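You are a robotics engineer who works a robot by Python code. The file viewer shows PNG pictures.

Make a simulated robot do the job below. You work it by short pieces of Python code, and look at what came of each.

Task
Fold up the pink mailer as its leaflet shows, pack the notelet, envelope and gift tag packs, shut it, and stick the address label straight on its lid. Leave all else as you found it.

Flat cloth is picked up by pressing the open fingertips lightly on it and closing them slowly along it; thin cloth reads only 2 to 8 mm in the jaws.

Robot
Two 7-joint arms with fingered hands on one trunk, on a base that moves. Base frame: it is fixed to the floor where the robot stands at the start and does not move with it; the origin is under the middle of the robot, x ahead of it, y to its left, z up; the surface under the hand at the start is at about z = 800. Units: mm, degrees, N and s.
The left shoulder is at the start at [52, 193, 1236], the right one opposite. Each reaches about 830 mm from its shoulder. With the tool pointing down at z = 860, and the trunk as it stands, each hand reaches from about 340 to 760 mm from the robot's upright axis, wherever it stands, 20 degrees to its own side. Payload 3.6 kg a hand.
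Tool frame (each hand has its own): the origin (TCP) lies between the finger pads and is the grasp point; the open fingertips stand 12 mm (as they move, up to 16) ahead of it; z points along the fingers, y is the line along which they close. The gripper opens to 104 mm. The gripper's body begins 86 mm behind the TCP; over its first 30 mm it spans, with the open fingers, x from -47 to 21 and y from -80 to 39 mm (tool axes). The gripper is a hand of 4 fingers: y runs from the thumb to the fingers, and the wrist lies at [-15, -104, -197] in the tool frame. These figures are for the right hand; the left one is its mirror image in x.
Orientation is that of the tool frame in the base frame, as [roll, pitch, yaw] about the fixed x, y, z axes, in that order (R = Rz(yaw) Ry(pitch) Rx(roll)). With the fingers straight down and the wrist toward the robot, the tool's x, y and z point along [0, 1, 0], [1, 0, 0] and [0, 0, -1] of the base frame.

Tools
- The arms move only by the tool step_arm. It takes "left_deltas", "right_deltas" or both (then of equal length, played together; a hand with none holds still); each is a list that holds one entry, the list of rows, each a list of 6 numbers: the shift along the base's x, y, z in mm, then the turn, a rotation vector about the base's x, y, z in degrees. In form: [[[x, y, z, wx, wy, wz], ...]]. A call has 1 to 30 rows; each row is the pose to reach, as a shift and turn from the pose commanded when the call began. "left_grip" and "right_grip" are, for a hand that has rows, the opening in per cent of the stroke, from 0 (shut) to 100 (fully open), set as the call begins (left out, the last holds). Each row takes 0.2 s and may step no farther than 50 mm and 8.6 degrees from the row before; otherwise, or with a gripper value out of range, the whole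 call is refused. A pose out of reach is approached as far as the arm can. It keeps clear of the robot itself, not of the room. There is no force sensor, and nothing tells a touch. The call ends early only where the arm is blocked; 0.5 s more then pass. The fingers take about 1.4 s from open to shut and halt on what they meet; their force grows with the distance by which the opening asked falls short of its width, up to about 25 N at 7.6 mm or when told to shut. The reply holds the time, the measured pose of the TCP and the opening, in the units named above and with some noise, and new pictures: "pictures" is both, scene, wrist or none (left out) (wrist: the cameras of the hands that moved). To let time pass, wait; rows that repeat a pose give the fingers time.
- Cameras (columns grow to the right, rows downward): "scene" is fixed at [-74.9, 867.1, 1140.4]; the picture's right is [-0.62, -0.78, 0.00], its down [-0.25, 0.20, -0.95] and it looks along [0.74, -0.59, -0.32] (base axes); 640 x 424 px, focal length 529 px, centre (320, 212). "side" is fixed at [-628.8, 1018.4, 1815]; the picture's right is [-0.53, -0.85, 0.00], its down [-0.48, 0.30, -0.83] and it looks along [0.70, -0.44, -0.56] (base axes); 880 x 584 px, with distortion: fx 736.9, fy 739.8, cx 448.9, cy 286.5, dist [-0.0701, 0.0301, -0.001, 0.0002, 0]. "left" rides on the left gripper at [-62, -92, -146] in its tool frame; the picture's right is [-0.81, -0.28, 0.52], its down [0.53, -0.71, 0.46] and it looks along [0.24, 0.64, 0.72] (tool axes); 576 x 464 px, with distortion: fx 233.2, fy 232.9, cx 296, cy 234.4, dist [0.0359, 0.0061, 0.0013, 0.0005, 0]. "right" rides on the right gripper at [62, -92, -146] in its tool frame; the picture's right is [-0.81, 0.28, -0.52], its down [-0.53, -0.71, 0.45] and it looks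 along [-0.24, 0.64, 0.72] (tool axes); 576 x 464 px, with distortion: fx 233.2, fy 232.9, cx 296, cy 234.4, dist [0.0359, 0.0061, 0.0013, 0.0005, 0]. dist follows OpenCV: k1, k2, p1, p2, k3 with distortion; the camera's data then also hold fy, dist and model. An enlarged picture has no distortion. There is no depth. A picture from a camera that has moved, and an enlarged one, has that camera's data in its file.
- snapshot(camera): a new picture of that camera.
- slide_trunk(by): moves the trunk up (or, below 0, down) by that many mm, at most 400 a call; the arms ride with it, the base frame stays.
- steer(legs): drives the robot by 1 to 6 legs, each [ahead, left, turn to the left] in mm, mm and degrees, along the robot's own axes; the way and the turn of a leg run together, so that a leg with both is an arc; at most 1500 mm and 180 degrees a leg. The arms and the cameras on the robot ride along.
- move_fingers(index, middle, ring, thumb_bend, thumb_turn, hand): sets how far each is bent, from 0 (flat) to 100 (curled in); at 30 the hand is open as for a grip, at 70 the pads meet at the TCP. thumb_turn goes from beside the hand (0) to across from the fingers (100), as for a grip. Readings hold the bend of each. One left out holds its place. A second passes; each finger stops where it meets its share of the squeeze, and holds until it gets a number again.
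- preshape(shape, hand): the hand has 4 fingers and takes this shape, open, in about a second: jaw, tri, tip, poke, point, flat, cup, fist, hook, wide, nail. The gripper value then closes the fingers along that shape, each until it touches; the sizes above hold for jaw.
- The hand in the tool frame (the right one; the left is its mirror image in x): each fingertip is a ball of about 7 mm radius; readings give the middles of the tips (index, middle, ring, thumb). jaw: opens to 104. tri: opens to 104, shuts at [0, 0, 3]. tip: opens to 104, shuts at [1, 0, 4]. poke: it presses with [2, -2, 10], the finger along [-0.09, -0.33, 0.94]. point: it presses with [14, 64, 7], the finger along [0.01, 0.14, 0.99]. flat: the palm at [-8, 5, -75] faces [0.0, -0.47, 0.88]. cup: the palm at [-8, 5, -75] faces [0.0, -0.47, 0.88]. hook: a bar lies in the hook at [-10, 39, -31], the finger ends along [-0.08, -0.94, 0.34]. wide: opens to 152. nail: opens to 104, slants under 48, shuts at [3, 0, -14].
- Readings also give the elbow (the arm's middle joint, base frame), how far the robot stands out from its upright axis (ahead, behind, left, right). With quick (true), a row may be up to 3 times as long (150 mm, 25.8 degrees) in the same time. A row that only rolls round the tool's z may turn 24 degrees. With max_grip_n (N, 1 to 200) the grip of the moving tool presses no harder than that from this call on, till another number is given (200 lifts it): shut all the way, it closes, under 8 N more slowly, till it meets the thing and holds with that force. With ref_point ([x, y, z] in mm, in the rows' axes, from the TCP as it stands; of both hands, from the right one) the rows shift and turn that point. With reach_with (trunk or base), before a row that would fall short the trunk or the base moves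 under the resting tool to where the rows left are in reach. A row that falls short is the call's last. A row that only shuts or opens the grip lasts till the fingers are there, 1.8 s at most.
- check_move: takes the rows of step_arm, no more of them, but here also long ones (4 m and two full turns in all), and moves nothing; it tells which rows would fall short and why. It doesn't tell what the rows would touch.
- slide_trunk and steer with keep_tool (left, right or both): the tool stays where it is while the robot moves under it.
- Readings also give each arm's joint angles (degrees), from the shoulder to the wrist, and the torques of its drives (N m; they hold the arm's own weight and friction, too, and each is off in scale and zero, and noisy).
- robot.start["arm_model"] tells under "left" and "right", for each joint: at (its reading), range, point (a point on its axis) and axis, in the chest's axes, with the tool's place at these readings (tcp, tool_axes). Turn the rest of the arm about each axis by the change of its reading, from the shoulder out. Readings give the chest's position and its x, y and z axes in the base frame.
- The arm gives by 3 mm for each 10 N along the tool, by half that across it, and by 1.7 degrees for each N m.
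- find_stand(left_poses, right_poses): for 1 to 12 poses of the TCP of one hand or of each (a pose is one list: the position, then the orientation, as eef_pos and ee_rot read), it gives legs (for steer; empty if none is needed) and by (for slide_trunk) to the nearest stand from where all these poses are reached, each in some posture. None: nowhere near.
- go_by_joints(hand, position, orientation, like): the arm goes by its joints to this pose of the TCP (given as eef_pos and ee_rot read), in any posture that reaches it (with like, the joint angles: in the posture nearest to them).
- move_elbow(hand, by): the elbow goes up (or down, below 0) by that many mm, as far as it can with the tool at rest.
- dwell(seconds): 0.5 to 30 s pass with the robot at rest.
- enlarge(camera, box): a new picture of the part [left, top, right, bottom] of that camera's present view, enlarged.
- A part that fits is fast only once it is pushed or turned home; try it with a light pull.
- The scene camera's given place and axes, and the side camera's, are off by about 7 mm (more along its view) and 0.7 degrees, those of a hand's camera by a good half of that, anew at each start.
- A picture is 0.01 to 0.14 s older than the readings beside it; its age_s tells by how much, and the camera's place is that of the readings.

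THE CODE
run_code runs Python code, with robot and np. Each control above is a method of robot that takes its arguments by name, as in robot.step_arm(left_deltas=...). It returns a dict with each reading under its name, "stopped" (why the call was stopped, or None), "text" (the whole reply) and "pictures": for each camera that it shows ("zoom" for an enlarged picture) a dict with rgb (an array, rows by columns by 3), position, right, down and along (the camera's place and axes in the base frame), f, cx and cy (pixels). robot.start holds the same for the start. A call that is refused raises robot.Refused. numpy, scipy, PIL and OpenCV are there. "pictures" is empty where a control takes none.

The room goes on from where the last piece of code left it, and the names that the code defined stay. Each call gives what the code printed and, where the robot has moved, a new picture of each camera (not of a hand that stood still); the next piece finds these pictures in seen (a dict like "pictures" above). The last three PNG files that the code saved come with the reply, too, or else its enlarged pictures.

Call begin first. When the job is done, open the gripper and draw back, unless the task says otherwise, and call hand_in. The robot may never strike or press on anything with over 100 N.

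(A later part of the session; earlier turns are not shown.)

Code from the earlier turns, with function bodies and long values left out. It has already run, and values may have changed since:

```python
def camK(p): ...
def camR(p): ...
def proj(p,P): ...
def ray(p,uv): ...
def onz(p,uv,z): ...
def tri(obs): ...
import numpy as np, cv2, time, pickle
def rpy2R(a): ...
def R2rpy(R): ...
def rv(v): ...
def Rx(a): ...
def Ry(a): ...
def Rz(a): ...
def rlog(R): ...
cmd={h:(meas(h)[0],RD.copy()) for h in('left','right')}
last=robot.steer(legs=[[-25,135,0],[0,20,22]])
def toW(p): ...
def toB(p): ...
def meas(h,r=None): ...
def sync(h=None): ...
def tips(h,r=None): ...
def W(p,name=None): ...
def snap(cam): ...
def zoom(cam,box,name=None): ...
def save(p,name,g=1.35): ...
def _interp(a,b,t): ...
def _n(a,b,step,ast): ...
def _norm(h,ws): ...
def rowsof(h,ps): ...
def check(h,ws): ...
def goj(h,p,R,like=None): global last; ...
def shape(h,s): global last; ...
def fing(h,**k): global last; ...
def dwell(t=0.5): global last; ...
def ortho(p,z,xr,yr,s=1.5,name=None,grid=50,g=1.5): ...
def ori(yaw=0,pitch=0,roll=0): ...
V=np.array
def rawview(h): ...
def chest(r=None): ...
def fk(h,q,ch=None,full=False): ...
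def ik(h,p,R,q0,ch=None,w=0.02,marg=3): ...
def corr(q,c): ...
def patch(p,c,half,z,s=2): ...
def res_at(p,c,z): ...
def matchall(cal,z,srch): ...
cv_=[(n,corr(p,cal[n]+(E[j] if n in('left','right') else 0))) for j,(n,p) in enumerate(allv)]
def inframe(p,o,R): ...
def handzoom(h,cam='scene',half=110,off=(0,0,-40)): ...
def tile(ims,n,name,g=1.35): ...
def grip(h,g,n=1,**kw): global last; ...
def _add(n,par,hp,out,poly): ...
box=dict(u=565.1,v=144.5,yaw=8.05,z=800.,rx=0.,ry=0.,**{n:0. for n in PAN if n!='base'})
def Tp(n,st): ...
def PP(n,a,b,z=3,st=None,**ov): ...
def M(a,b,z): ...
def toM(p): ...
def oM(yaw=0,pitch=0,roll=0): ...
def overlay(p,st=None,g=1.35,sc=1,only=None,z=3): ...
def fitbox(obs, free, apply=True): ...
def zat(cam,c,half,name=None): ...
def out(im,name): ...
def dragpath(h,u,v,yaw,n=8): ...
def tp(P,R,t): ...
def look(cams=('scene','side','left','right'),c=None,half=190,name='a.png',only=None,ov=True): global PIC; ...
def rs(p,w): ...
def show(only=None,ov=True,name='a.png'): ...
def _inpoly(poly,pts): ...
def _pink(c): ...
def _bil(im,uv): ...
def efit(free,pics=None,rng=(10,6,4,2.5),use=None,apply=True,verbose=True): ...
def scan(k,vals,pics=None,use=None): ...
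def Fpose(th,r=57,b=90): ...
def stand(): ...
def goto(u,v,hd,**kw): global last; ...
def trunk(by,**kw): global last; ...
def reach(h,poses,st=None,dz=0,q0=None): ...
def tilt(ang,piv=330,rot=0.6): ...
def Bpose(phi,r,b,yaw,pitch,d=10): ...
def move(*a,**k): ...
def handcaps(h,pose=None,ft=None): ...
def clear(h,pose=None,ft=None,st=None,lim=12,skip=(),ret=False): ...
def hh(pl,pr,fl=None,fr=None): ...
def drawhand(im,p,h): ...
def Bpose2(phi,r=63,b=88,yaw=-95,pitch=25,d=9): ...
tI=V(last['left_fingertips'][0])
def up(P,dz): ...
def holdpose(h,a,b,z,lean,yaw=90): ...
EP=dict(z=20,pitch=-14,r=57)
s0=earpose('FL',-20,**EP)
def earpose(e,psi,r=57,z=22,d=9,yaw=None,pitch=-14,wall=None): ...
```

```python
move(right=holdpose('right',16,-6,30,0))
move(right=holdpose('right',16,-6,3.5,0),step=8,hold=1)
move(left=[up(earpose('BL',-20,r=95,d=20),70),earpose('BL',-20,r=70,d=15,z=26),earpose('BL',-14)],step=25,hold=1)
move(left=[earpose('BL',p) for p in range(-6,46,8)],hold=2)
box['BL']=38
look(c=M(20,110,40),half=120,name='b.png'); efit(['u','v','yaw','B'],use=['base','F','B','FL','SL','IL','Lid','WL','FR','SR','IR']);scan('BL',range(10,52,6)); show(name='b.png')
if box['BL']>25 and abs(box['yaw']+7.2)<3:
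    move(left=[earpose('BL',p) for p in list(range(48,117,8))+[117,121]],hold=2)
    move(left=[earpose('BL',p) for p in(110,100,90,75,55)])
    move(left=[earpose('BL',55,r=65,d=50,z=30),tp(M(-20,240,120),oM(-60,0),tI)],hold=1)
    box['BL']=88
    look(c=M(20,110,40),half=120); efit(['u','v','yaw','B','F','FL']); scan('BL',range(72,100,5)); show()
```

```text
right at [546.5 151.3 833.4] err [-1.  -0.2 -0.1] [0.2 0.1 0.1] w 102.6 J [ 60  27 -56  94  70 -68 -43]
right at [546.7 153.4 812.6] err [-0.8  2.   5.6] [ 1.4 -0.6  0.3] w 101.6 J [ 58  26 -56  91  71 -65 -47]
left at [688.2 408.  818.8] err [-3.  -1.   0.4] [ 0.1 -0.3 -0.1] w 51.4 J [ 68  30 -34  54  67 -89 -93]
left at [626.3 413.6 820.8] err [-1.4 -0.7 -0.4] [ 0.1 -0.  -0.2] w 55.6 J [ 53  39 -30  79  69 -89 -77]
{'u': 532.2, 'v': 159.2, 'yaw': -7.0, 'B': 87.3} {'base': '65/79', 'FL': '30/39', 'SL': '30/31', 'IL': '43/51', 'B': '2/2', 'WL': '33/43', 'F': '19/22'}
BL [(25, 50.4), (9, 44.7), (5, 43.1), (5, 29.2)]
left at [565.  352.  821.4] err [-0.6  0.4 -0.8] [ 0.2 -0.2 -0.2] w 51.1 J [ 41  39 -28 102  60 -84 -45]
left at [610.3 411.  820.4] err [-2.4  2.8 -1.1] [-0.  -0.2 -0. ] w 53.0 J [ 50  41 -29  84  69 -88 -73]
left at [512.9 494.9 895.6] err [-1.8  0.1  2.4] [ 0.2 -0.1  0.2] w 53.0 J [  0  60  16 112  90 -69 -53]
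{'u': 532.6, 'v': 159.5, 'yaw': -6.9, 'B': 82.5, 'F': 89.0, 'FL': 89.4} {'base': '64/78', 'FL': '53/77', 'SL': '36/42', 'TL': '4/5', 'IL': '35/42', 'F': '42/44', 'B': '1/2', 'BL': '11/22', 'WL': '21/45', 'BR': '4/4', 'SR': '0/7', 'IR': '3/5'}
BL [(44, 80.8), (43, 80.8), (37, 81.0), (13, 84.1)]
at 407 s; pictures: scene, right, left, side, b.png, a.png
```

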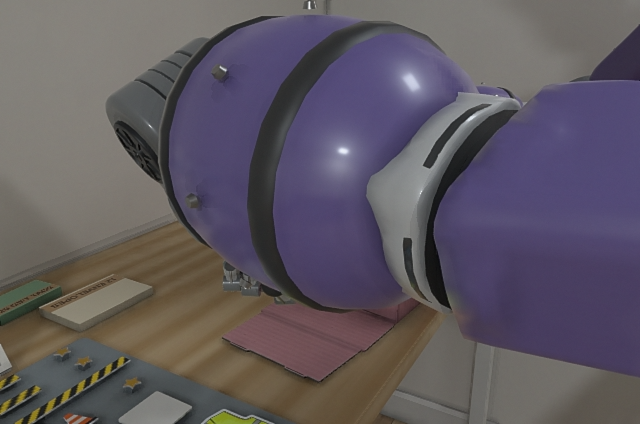

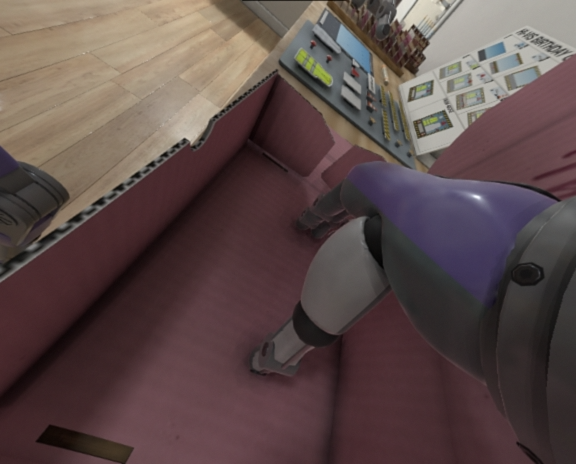

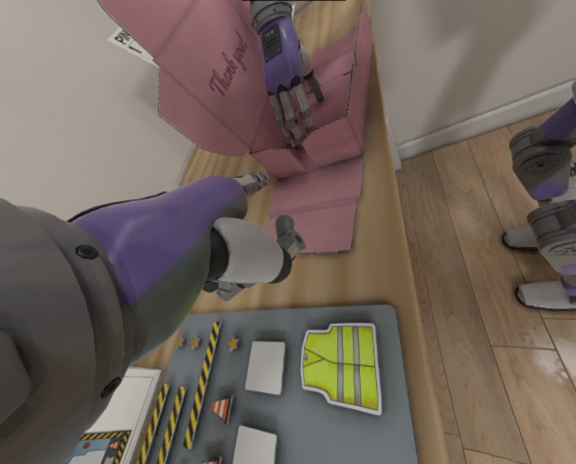

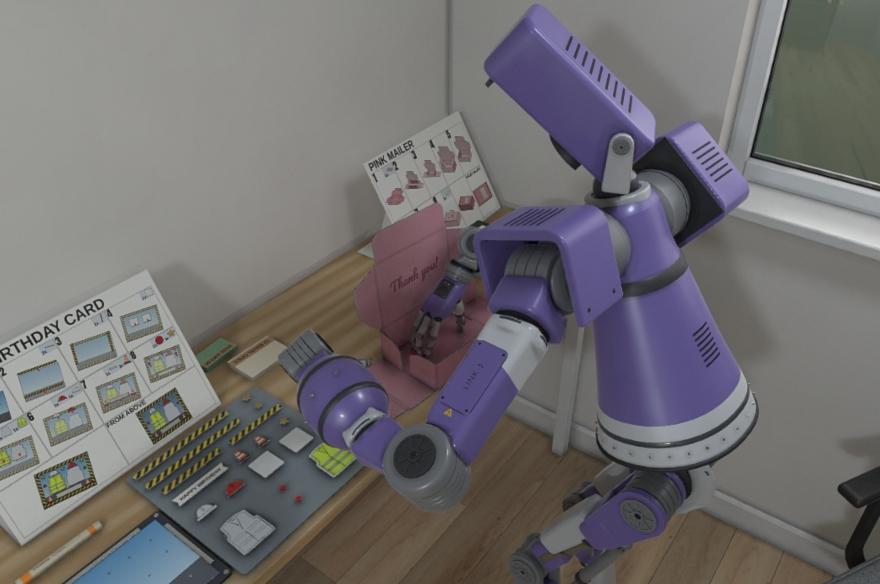

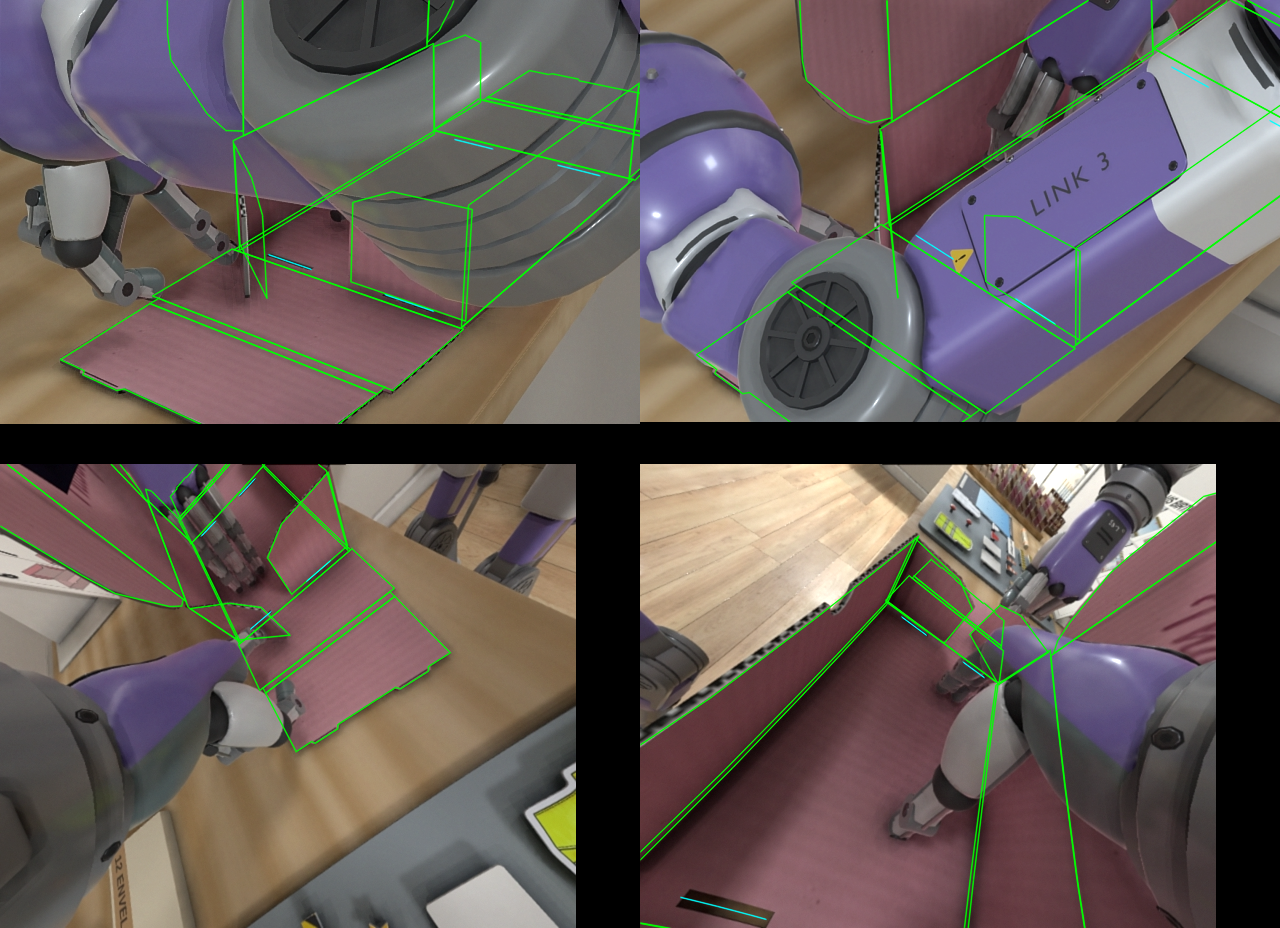

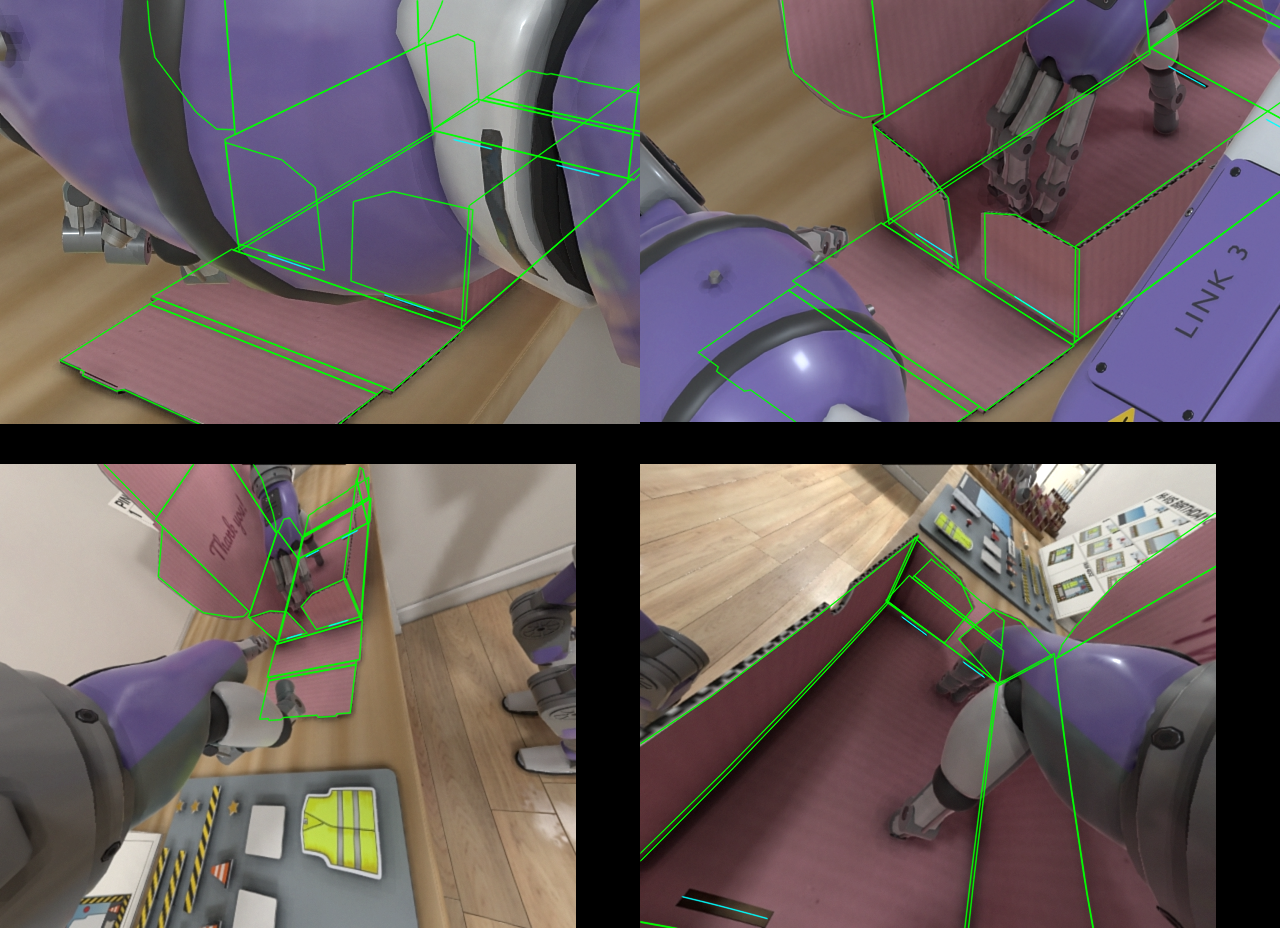

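```python
move(right=[holdpose('right',16,-6,28,0),holdpose('right',10,-32,28,0)])
move(right=holdpose('right',10,-32,4,0),step=8,hold=1)
move(left=[tp(M(10,200,60),oM(-80,-10),tI),earpose('BL',55,r=65,d=30,z=28)]+[earpose('BL',p,z=21) for p in (70,85,100,110,118,124,128)],hold=2)
print(toM(tips('left'))[0],toM(earpose('BL',128,z=21)[0]+earpose('BL',128,z=21)[1]@tI))
move(left=[earpose('BL',p,z=21) for p in(118,108,98,88,75,55)])
move(left=[earpose('BL',55,r=65,d=50,z=30),tp(M(-20,240,130),oM(-60,0),tI)],hold=1)
box['BL']=88
look(c=M(20,110,40),half=120); efit(['u','v','yaw','B','F','FL'],use=['base','F','B','FL','SL','IL','Lid','WL','FR','SR','IR']); scan('BL',range(76,100,5));efit(['u','v','yaw','B','F','FL','BL','Lid']); show()
```

```text
right at [537.4 126.2 829.2] err [-1.3 -0.3 -2.3] [ 0.2 -0.  -0.2] w 97.5 J [ 58  31 -54  96  72 -67 -46]
right at [539.4 127.9 812.2] err [0.7 1.4 4.7] [ 1.2 -0.6 -0.1] w 97.2 J [ 56  30 -54  94  72 -65 -49]
left at [567.7 345.9 825.9] err [-2.   0.7  0.9] [ 0.2 -0.1 -0.3] w 45.5 J [ 43  40 -31 101  61 -82 -44]
[26.4 97.7 22.6] [28.9 87.6 27.4]
left at [611.  408.6 823.5] err [-3.3  0.2 -0.3] [-0.2 -0.1 -0.1] w 51.2 J [ 51  42 -31  84  71 -86 -72]
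left at [514.8 493.4 904.7] err [ 0.5 -1.7  1.5] [ 0.2  0.1 -0. ] w 51.2 J [ -2  65  16 113  93 -66 -52]
{'u': 533.1, 'v': 158.4, 'yaw': -6.9, 'B': 81.5, 'F': 88.9, 'FL': 89.3} {'base': '101/117', 'F': '39/40', 'FL': '66/84', 'SL': '48/48', 'IL': '35/36', 'B': '0/1', 'WL': '23/39', 'SR': '5/11', 'IR': '4/4', 'FR': '2/2'}
BL [(48, 87.8), (46, 87.8), (45, 88.5), (40, 87.7)]
{'u': 533.1, 'v': 158.4, 'yaw': -6.8, 'B': 82.9, 'F': 88.8, 'FL': 89.3, 'BL': 87.6, 'Lid': 0.3} {'base': '98/112', 'F': '44/44', 'FL': '65/83', 'BL': '44/64', 'SL': '49/49', 'TL': '4/4', 'IL': '36/37', 'B': '0/2', 'WL': '29/51', 'Lid': '0/1', 'Tuck': '0/5', 'BR': '0/1', 'SR': '5/10', 'IR': '4/4', 'WR': '4/5', 'FR': '2/2'}
at 420 s; pictures: scene, right, left, side, a.png
```

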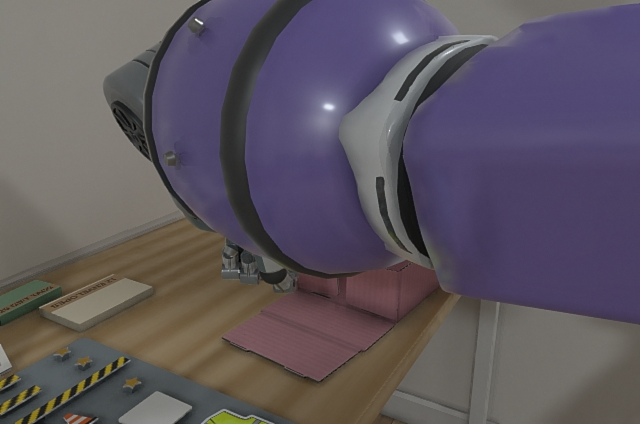

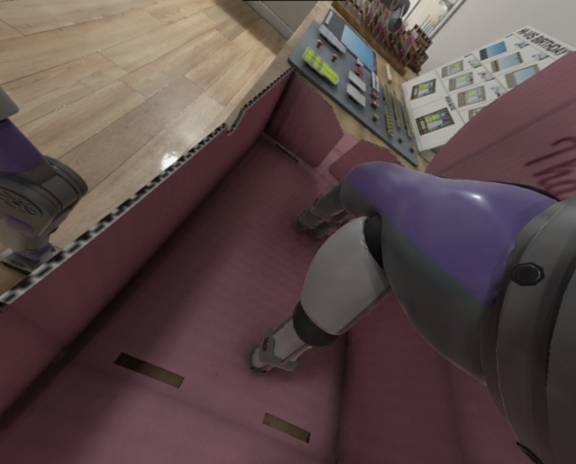

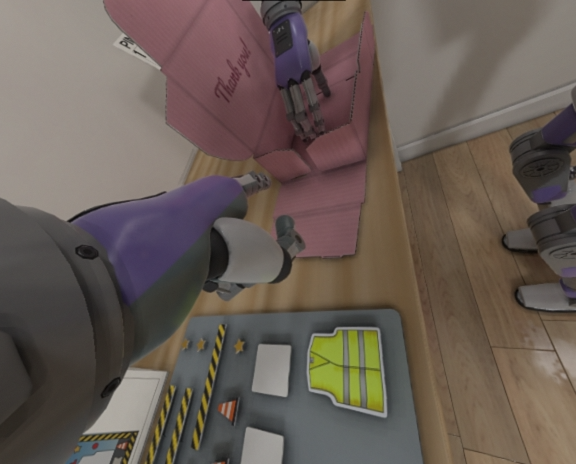

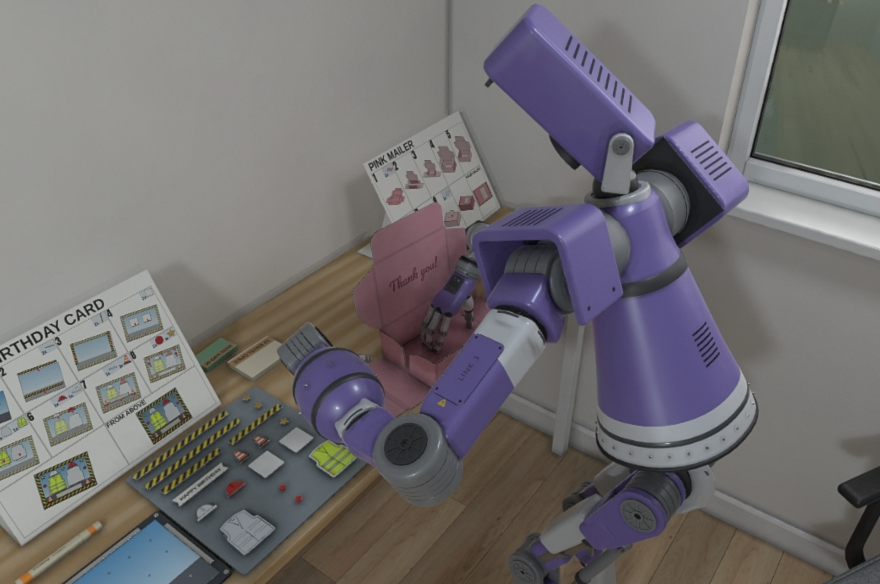

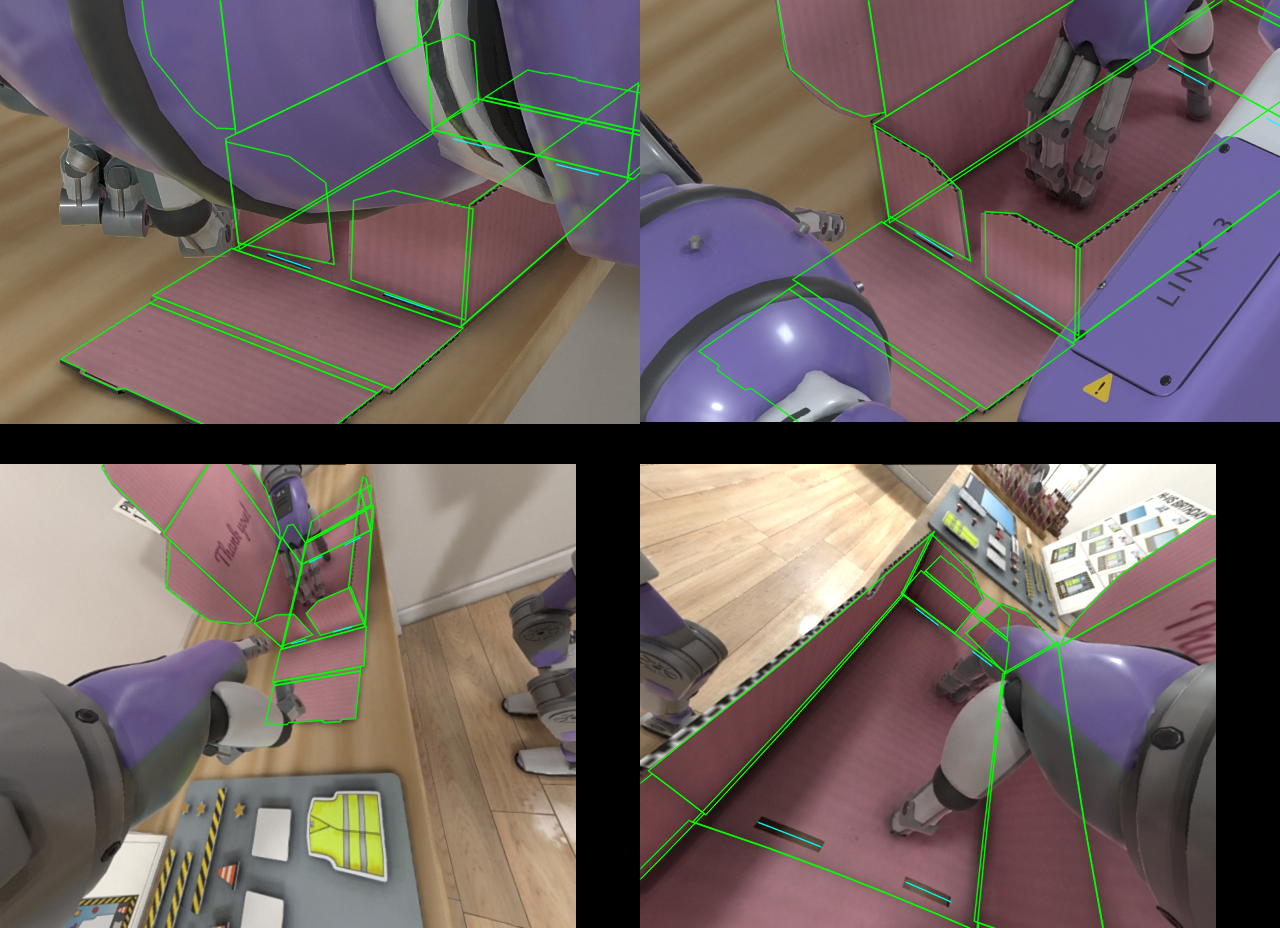

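```python
p,R=cmd['right']
move(right=[(p+[0,0,25],R),(p+[-25,0,125],R),(M(-50,-240,150),oM(60,-5))],step=30)
shape('left','jaw'); shape('right','point'); fing('right',index=0); dwell(1.5); print(last['right_fingertips'])
tIr=V(last['right_fingertips'][0]); tI=tIr*[-1,1,1]
move(left=(M(-48,20,130),oM(-90)),hold=2)
look(c=M(0,0,80),half=200);efit(['u','v','yaw','F','B','Lid','FR','BR']);show()
for psi in(-20,0,60,121): print(psi,clear('right',earpose('FR',psi,z=20),st=dict(box,FR=max(psi,0)),lim=14),hh(holdpose('left',-51,3,10,11),earpose('FR',psi,z=20)))
reach('right',[up(earpose('FR',-20),90),earpose('FR',-20),earpose('FR',120),up(earpose('BR',-20,r=95,d=20),70),earpose('BR',-20),earpose('BR',125)])
print(clear('left',holdpose('left',-51,3,10,0),lim=10))
```

```text
right at [452.2 -73.1 946.7] err [-2.8  0.9 -3.3] [-0.1 -0.2  0.3] w 101.1 J [ 42  77 -33 127  84 -58 -21]
left jaw [29.0, 33.0, 35.0, 33.0, 98.0] [[-5.6, 61.3, 2.0], [10.4, 55.4, 3.7], [26.8, 53.3, 1.9], [-1.1, -54.8, 2.6]]
right point [26.0, 96.0, 97.0, 99.0, 61.0] [[14.1, 65.8, -0.9], [-8.4, -8.1, -52.8], [-25.7, -10.6, -59.1], [18.7, 33.2, -27.7]]
right [16.0, 100.0, 100.0, 98.0, 87.0] [[9.4, 76.8, -5.6], [-10.0, -6.6, -57.3], [-25.0, -9.2, -62.6], [17.6, 31.9, -26.8]]
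[[10.1, 82.0, -9.2], [-10.0, -6.6, -57.3], [-25.0, -9.2, -62.6], [17.6, 31.9, -26.8]]
left at [486.8 183.6 930.9] err [-1.1 -0.4  0.9] [0.2 0.1 0. ] w 103.6 J [ 52  32 -41 120  69 -85 -29]
{'u': 532.3, 'v': 159.9, 'yaw': -7.2, 'F': 88.7, 'B': 83.4, 'Lid': -0.9, 'FR': 0.5, 'BR': 371.0} {'base': '103/119', 'B': '1/2', 'Tuck': '18/25', 'FL': '7/24', 'BL': '14/29', 'SL': '27/32', 'TL': '2/4', 'IL': '43/49', 'WL': '33/64', 'BR': '1/3', 'WR': '2/8', 'SR': '15/16', 'IR': '5/22', 'F': '3/3', 'FR': '10/12', 'TR': '0/1'}
-20  ('m2', 'i3', 106)
0 FR-i3:0 FR-i2:2 FR-i1:5 SR-i3:9 ('m2', 'i3', 104)
60 FR-i3:1 FR-i2:5 SR-i3:9 FR-i1:12 ('m2', 'i3', 76)
121 FR-i3:0 FR-i2:5 base-i3:11 FR-i1:12 ('m2', 'i3', 23)
right tcp [360.  -59.  922.5] err 10.6 [ 32  86 -36 141  72 -55  -2] elbow [ 140.4 -306.1 1207.1] wrist [ 348.9 -118.5 1135.8]
right tcp [360.  -59.  832.5] err 0.0 [ 24  77 -42 134  52 -50   0] elbow [ 137.3 -294.8 1149.3] wrist [ 335.1 -108.8 1049.2]
right tcp [500.1 -13.5 834.4] err 0.0 [ 55  47 -51 105  72 -77 -50] elbow [ 265.6 -222.8 1057.6] wrist [ 510.3  -68.3 1051.1]
right tcp [ 647.6 -134.3  897.6] err 0.0 [ 81  33 -48  53  79 -92 -87] elbow [ 374.2 -176.9 1117.9] wrist [ 663.3 -187.7 1114.3]
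right tcp [628.6 -99.7 830.2] err 0.0 [ 73  32 -50  58  77 -84 -85] elbow [ 357.5 -169.1 1081.8] wrist [ 644.4 -153.1 1046.9]
right tcp [526.6 -12.5 839.1] err 0.0 [ 52  43 -44 103  64 -78 -35] elbow [ 267.2 -207.3 1040.4] wrist [ 520.3  -67.8 1055.8]
base-m3:-1 base-i3:0 base-t3:1 table-m3:3 table-i3:3 base-r3:3 table-t3:4 table-r3:6 F-i1:9 F-i2:9
at 434 s; pictures: scene, right, left, side, a.png
```

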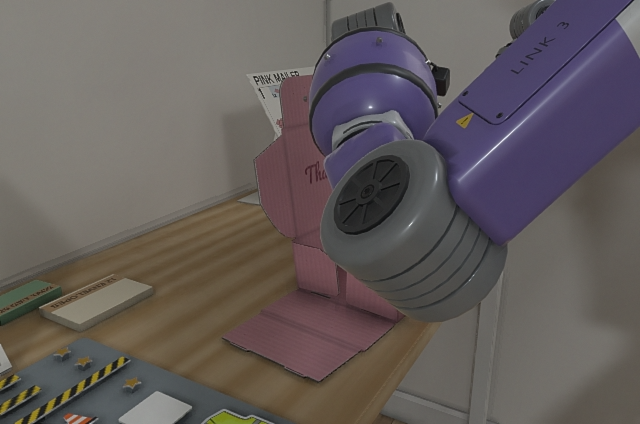

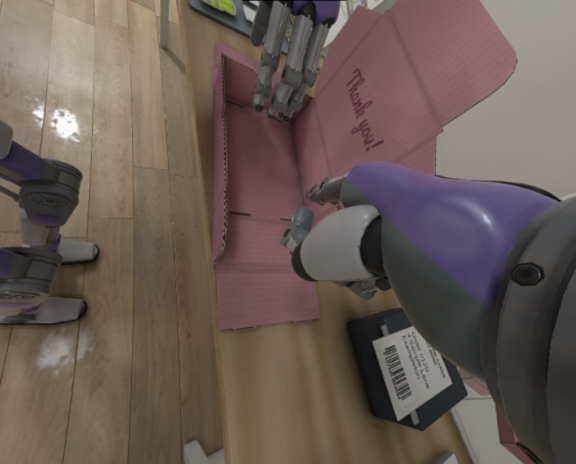

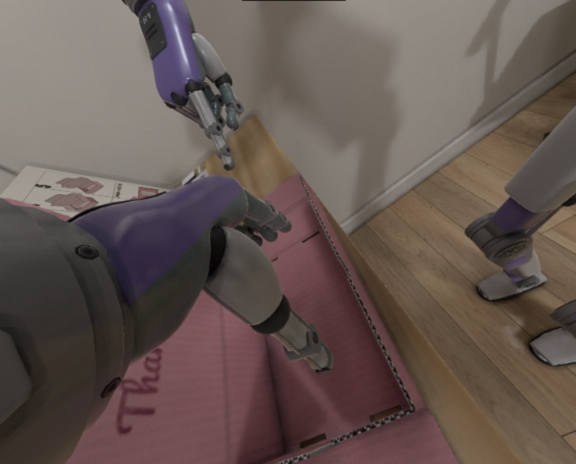

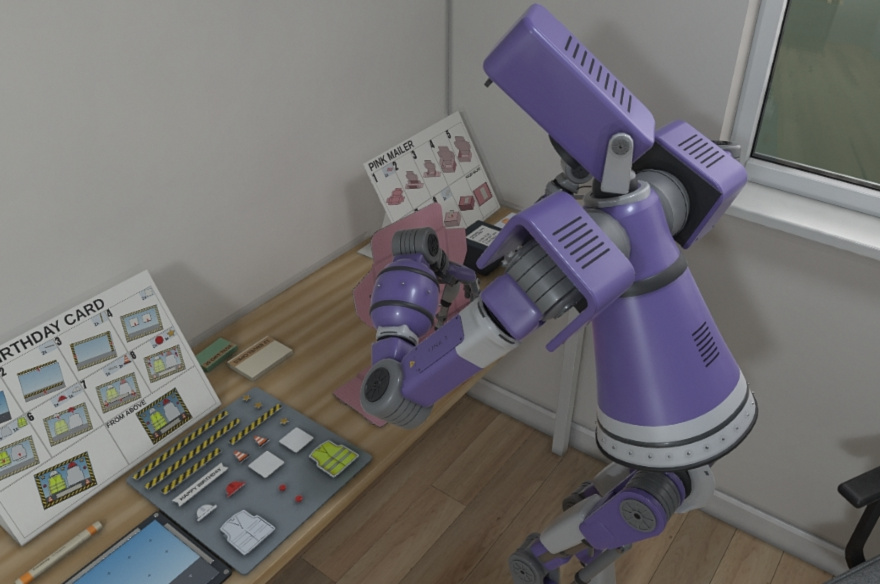

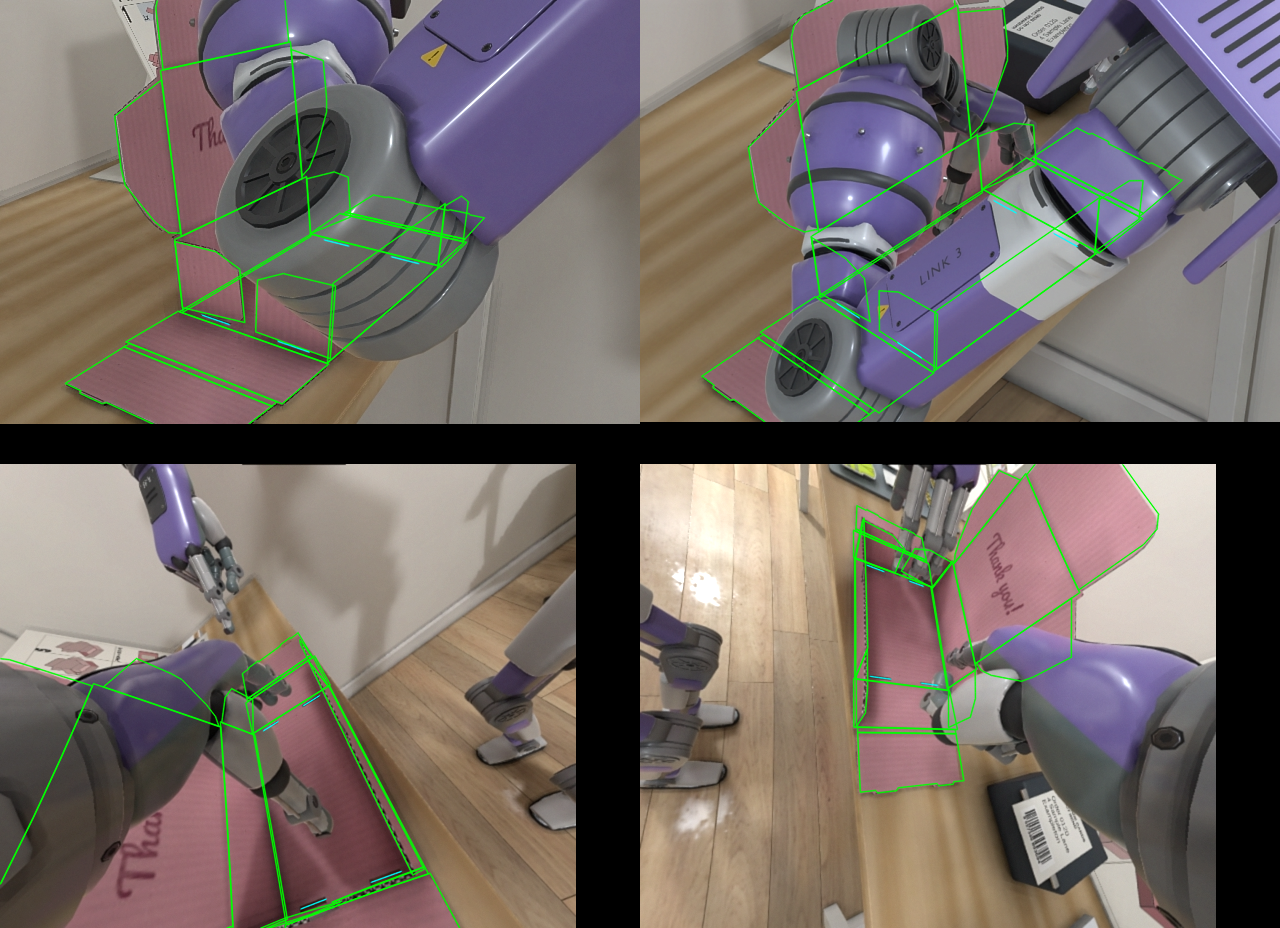

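```python
box.update(BR=0,FR=0)
fing('right',index=20);fing('right',index=0); dwell(1.5); print(last['right_fingertips'])
tIr=V(last['right_fingertips'][0]); tI=tIr*[-1,1,1]
move(left=holdpose('left',-51,8,30,0),step=25)
move(left=holdpose('left',-51,8,4,0),step=8,hold=1)
move(left=holdpose('left',-51,8,4,8),ast=3,hold=2)
box['F']=85
s0=earpose('FR',-20,z=20)
move(right=[up(s0,70),s0],step=30,hold=1)
move(right=[earpose('FR',p,z=20) for p in range(-10,46,8)],hold=2)
box['FR']=38
look(c=M(-20,-110,40),half=120,name='b.png'); efit(['u','v','yaw','F'],use=['base','F','B','BR','SL','IL','Lid','WR','SR','IR']);scan('FR',range(10,52,6)); show(name='b.png')
if box['FR']>22 and abs(box['yaw']+7.2)<3:
    move(right=[earpose('FR',p,z=20) for p in list(range(48,117,8))+[117,121]],hold=2)
    print(toM(tips('right'))[0])
    move(right=[earpose('FR',p,z=20) for p in(110,100,90,75,55)])
    move(right=[earpose('FR',50,r=65,d=60,z=30),tp(M(-20,-225,125),oM(65,-5),tIr)],hold=1)
    box['FR']=88
    look(c=M(-20,-110,40),half=120); efit(['u','v','yaw','F']); scan('FR',range(72,100,5)); show()
```

```text
right [20.0, 100.0, 100.0, 98.0, 87.0] [[7.5, 73.0, -4.1], [-10.0, -6.6, -57.3], [-25.0, -9.2, -62.6], [17.6, 31.9, -26.8]]
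right [14.0, 100.0, 100.0, 98.0, 87.0] [[9.2, 79.4, -8.6], [-10.0, -6.6, -57.3], [-25.0, -9.2, -62.6], [17.6, 31.9, -26.8]]
[[10.0, 81.0, -9.1], [-10.0, -6.6, -57.3], [-25.0, -9.2, -62.6], [17.6, 31.9, -26.8]]
left at [480.4 174.7 832.1] err [-2.3  0.4 -1.4] [-0.2  0.  -0.1] w 103.6 J [ 44  30 -45 110  61 -74 -40]
left at [481.3 171.9 812.9] err [-1.4 -2.3  5.4] [-1.3 -0.2 -0. ] w 102.4 J [ 42  29 -46 107  61 -71 -44]
left at [479.5 172.2 812.1] err [-2.7 -2.1  4.6] [-0.8  0.2  0.1] w 104.1 J [ 39  31 -46 113  54 -66 -43]
right at [357.9 -57.2 827.4] err [-1.7  0.9 -1.1] [0.3 0.  0.1] w 38.2 J [ 25  76 -44 133  51 -50   0]
right at [424.1 -71.6 833.5] err [-2.4  0.2  0. ] [0.2 0.1 0.1] w 36.2 J [ 38  67 -44 121  67 -59 -22]
{'u': 533.7, 'v': 159.5, 'yaw': -7.5, 'F': 86.0} {'base': '6/7', 'B': '0/2', 'BR': '18/27', 'WR': '9/10', 'F': '40/40', 'SR': '16/16', 'IR': '7/22'}
FR [(22, 34.2), (22, 34.2), (16, 34.4), (6, 7.9)]
right at [497.4 -11.4 832.3] err [-2.1  0.3 -2.4] [ 0.2 -0.2  0.1] w 51.0 J [ 55  47 -51 105  72 -76 -49]
[-26.9 -74.6  33.1]
right at [443.8 -64.3 832.5] err [-3.5  1.3 -1.4] [ 0.1 -0.3 -0.2] w 54.0 J [ 42  64 -46 118  68 -62 -27]
right at [ 447.8 -132.3  922.7] err [-1.4  2.8 -0.3] [ 0.1 -0.1 -0. ] w 50.9 J [ 39  84 -36 117  98 -52 -43]
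{'u': 531.9, 'v': 160.3, 'yaw': -7.1, 'F': 85.6} {'base': '35/37', 'FL': '6/14', 'BL': '12/26', 'BR': '15/24', 'WR': '10/11', 'F': '25/25', 'FR': '4/6', 'SR': '11/17', 'TR': '1/2', 'IR': '9/21', 'B': '1/1', 'Tuck': '0/5', 'SL': '3/3', 'TL': '0/1', 'IL': '2/2', 'WL': '7/14'}
FR [(14, 93.7), (14, 93.0), (13, 93.5), (4, 79.8)]
at 456 s; pictures: scene, right, left, side, b.png, a.png
```

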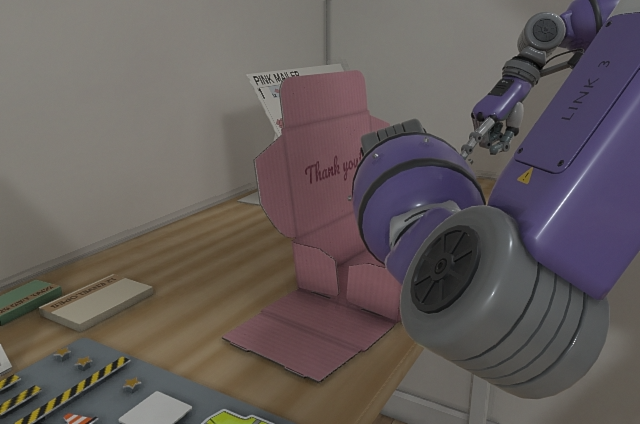

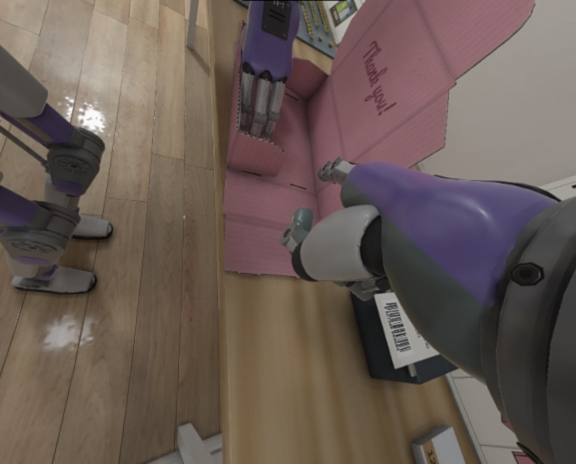

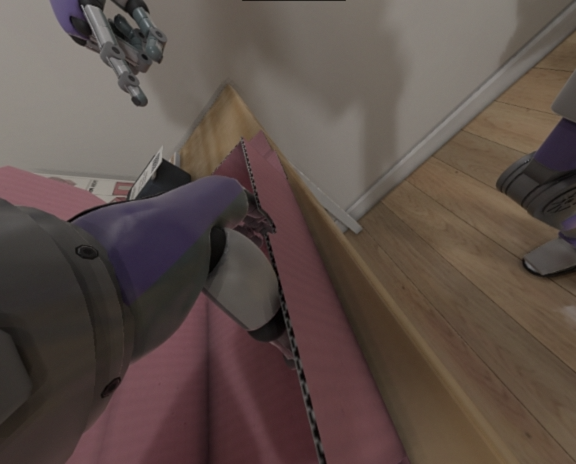

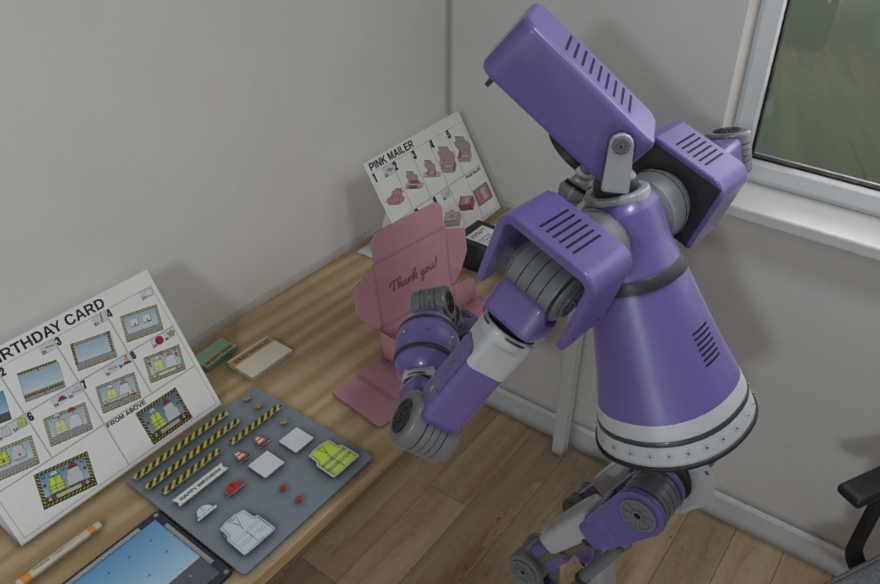

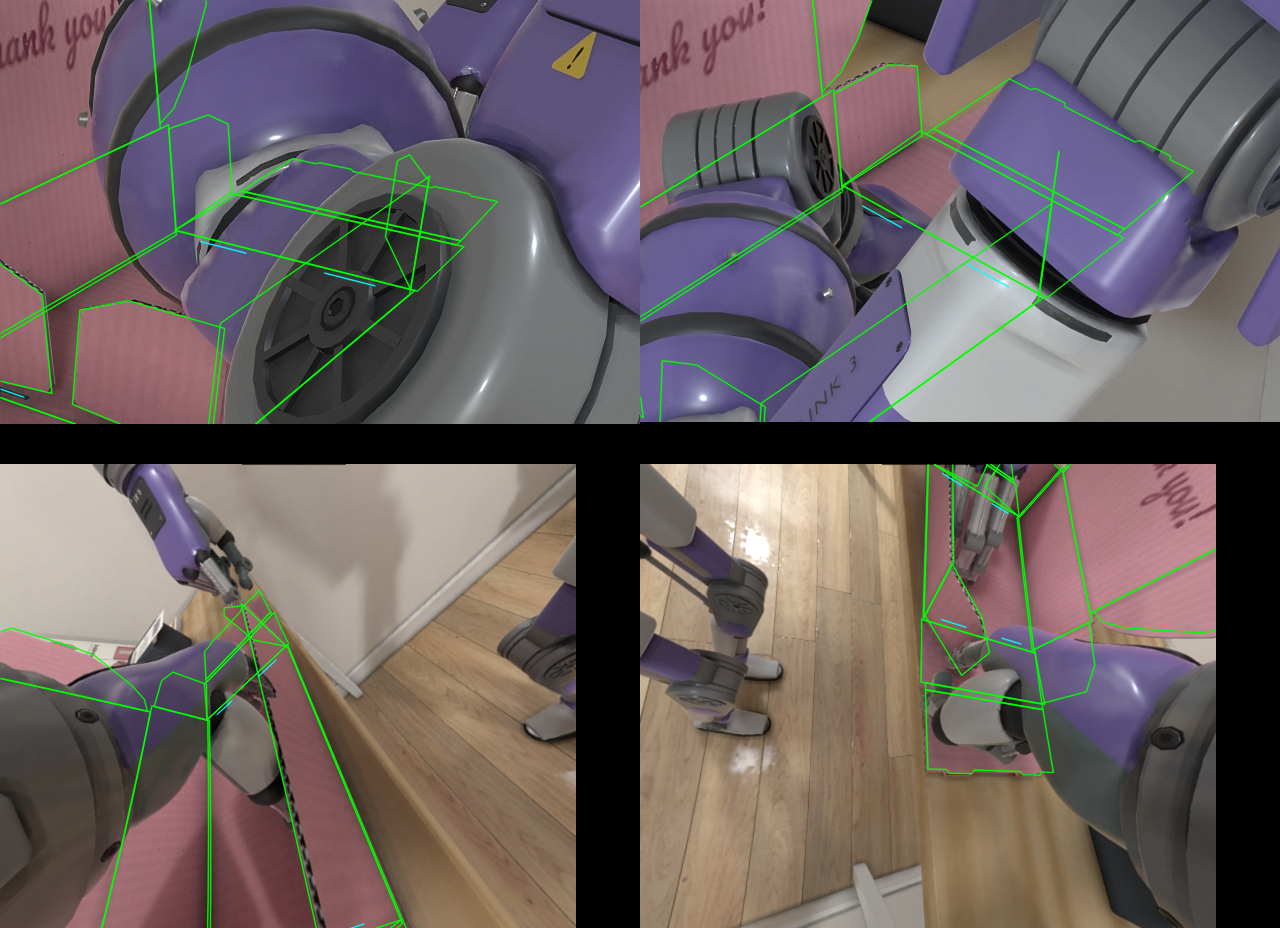

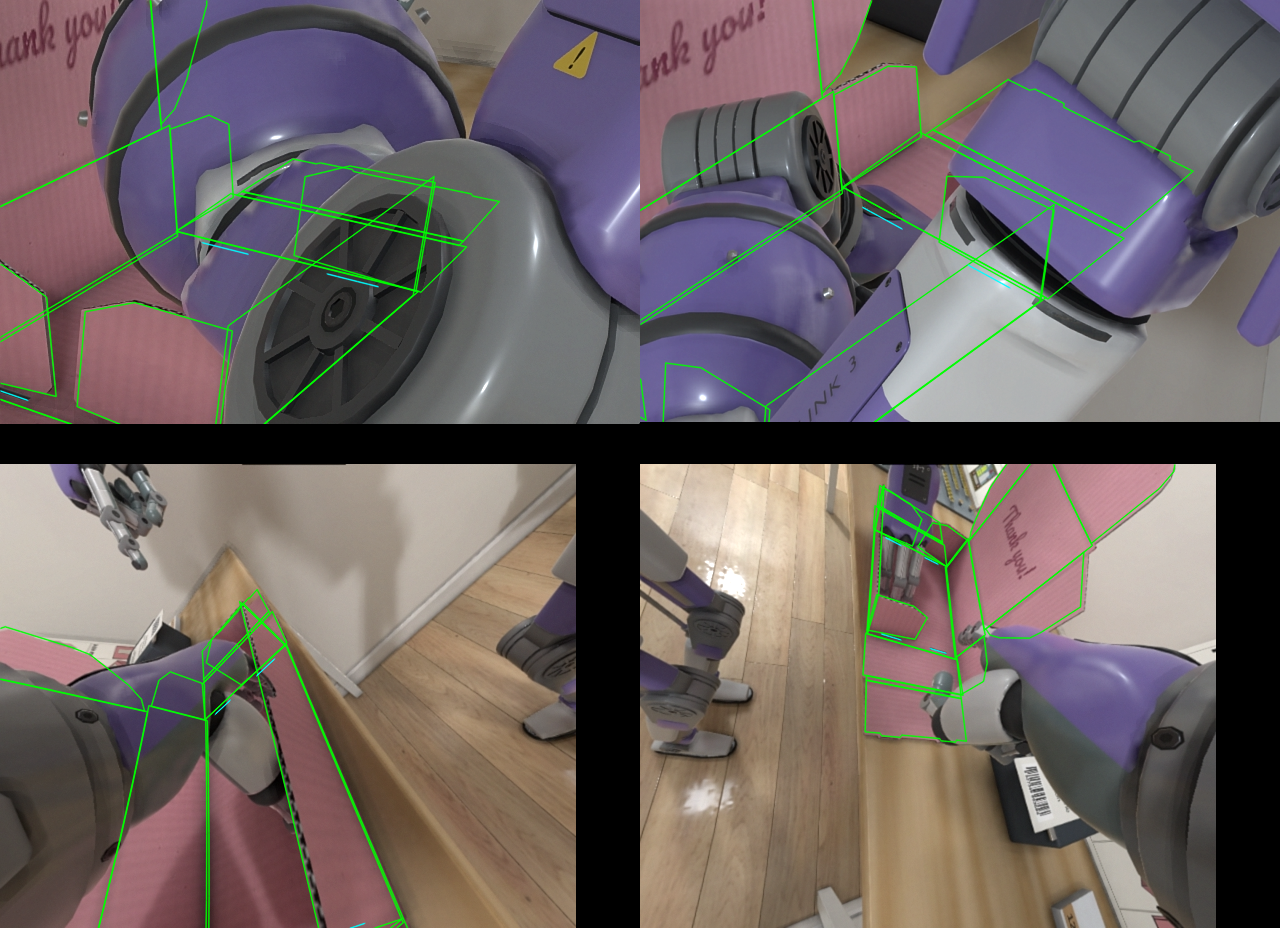

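```python
move(left=holdpose('left',-51,8,4,0),ast=4)
move(left=[holdpose('left',-48,8,35,0),holdpose('left',8,25,35,0)],hold=1)
print(last['right_fingertips'])
ims=[]
for k in(1,0,3,7):
    n,p=cv_[k]; ims.append(ortho(p,872,(560,800),(-300,-80),2,grid=20))
tile(ims,4,'b.png',1)
pz=zat('right',M(-20,-115,40),70); PIC={'z':pz,'right':snap('right'),'left':snap('left'),'side':zat('side',M(0,0,50),150)}
box['F']=88; efit(['u','v','yaw','F','B','Lid'],use=['base','F','B','BR','SL','IL','Lid','WR','SR','IR']); scan('FR',range(85,110,4)); show()
```

```text
left at [482.9 171.4 813.2] err [ 0.7 -3.2  5.7] [-1.2 -0.6 -0.1] w 89.7 J [ 42  30 -46 108  61 -71 -44]
left at [540.8 183.2 837.4] err [-2.2 -0.9 -1.1] [ 0.1 -0.1 -0.1] w 96.1 J [ 51  28 -44  99  67 -76 -48]
[[11.2, 95.4, -24.5], [-10.0, -6.6, -57.3], [-25.0, -9.2, -62.6], [17.6, 31.9, -26.8]]
{'u': 532.1, 'v': 159.8, 'yaw': -7.0, 'F': 88.0, 'B': 82.6, 'Lid': -1.3} {'base': '86/96', 'BR': '24/29', 'SR': '19/24', 'Lid': '1/2', 'SL': '15/15', 'IL': '8/15', 'IR': '7/21', 'WR': '17/34', 'B': '0/1'}
FR [(45, 93.1), (44, 93.0), (43, 93.1), (43, 93.1)]
at 462 s; pictures: scene, left, side, b.png, a.png
```

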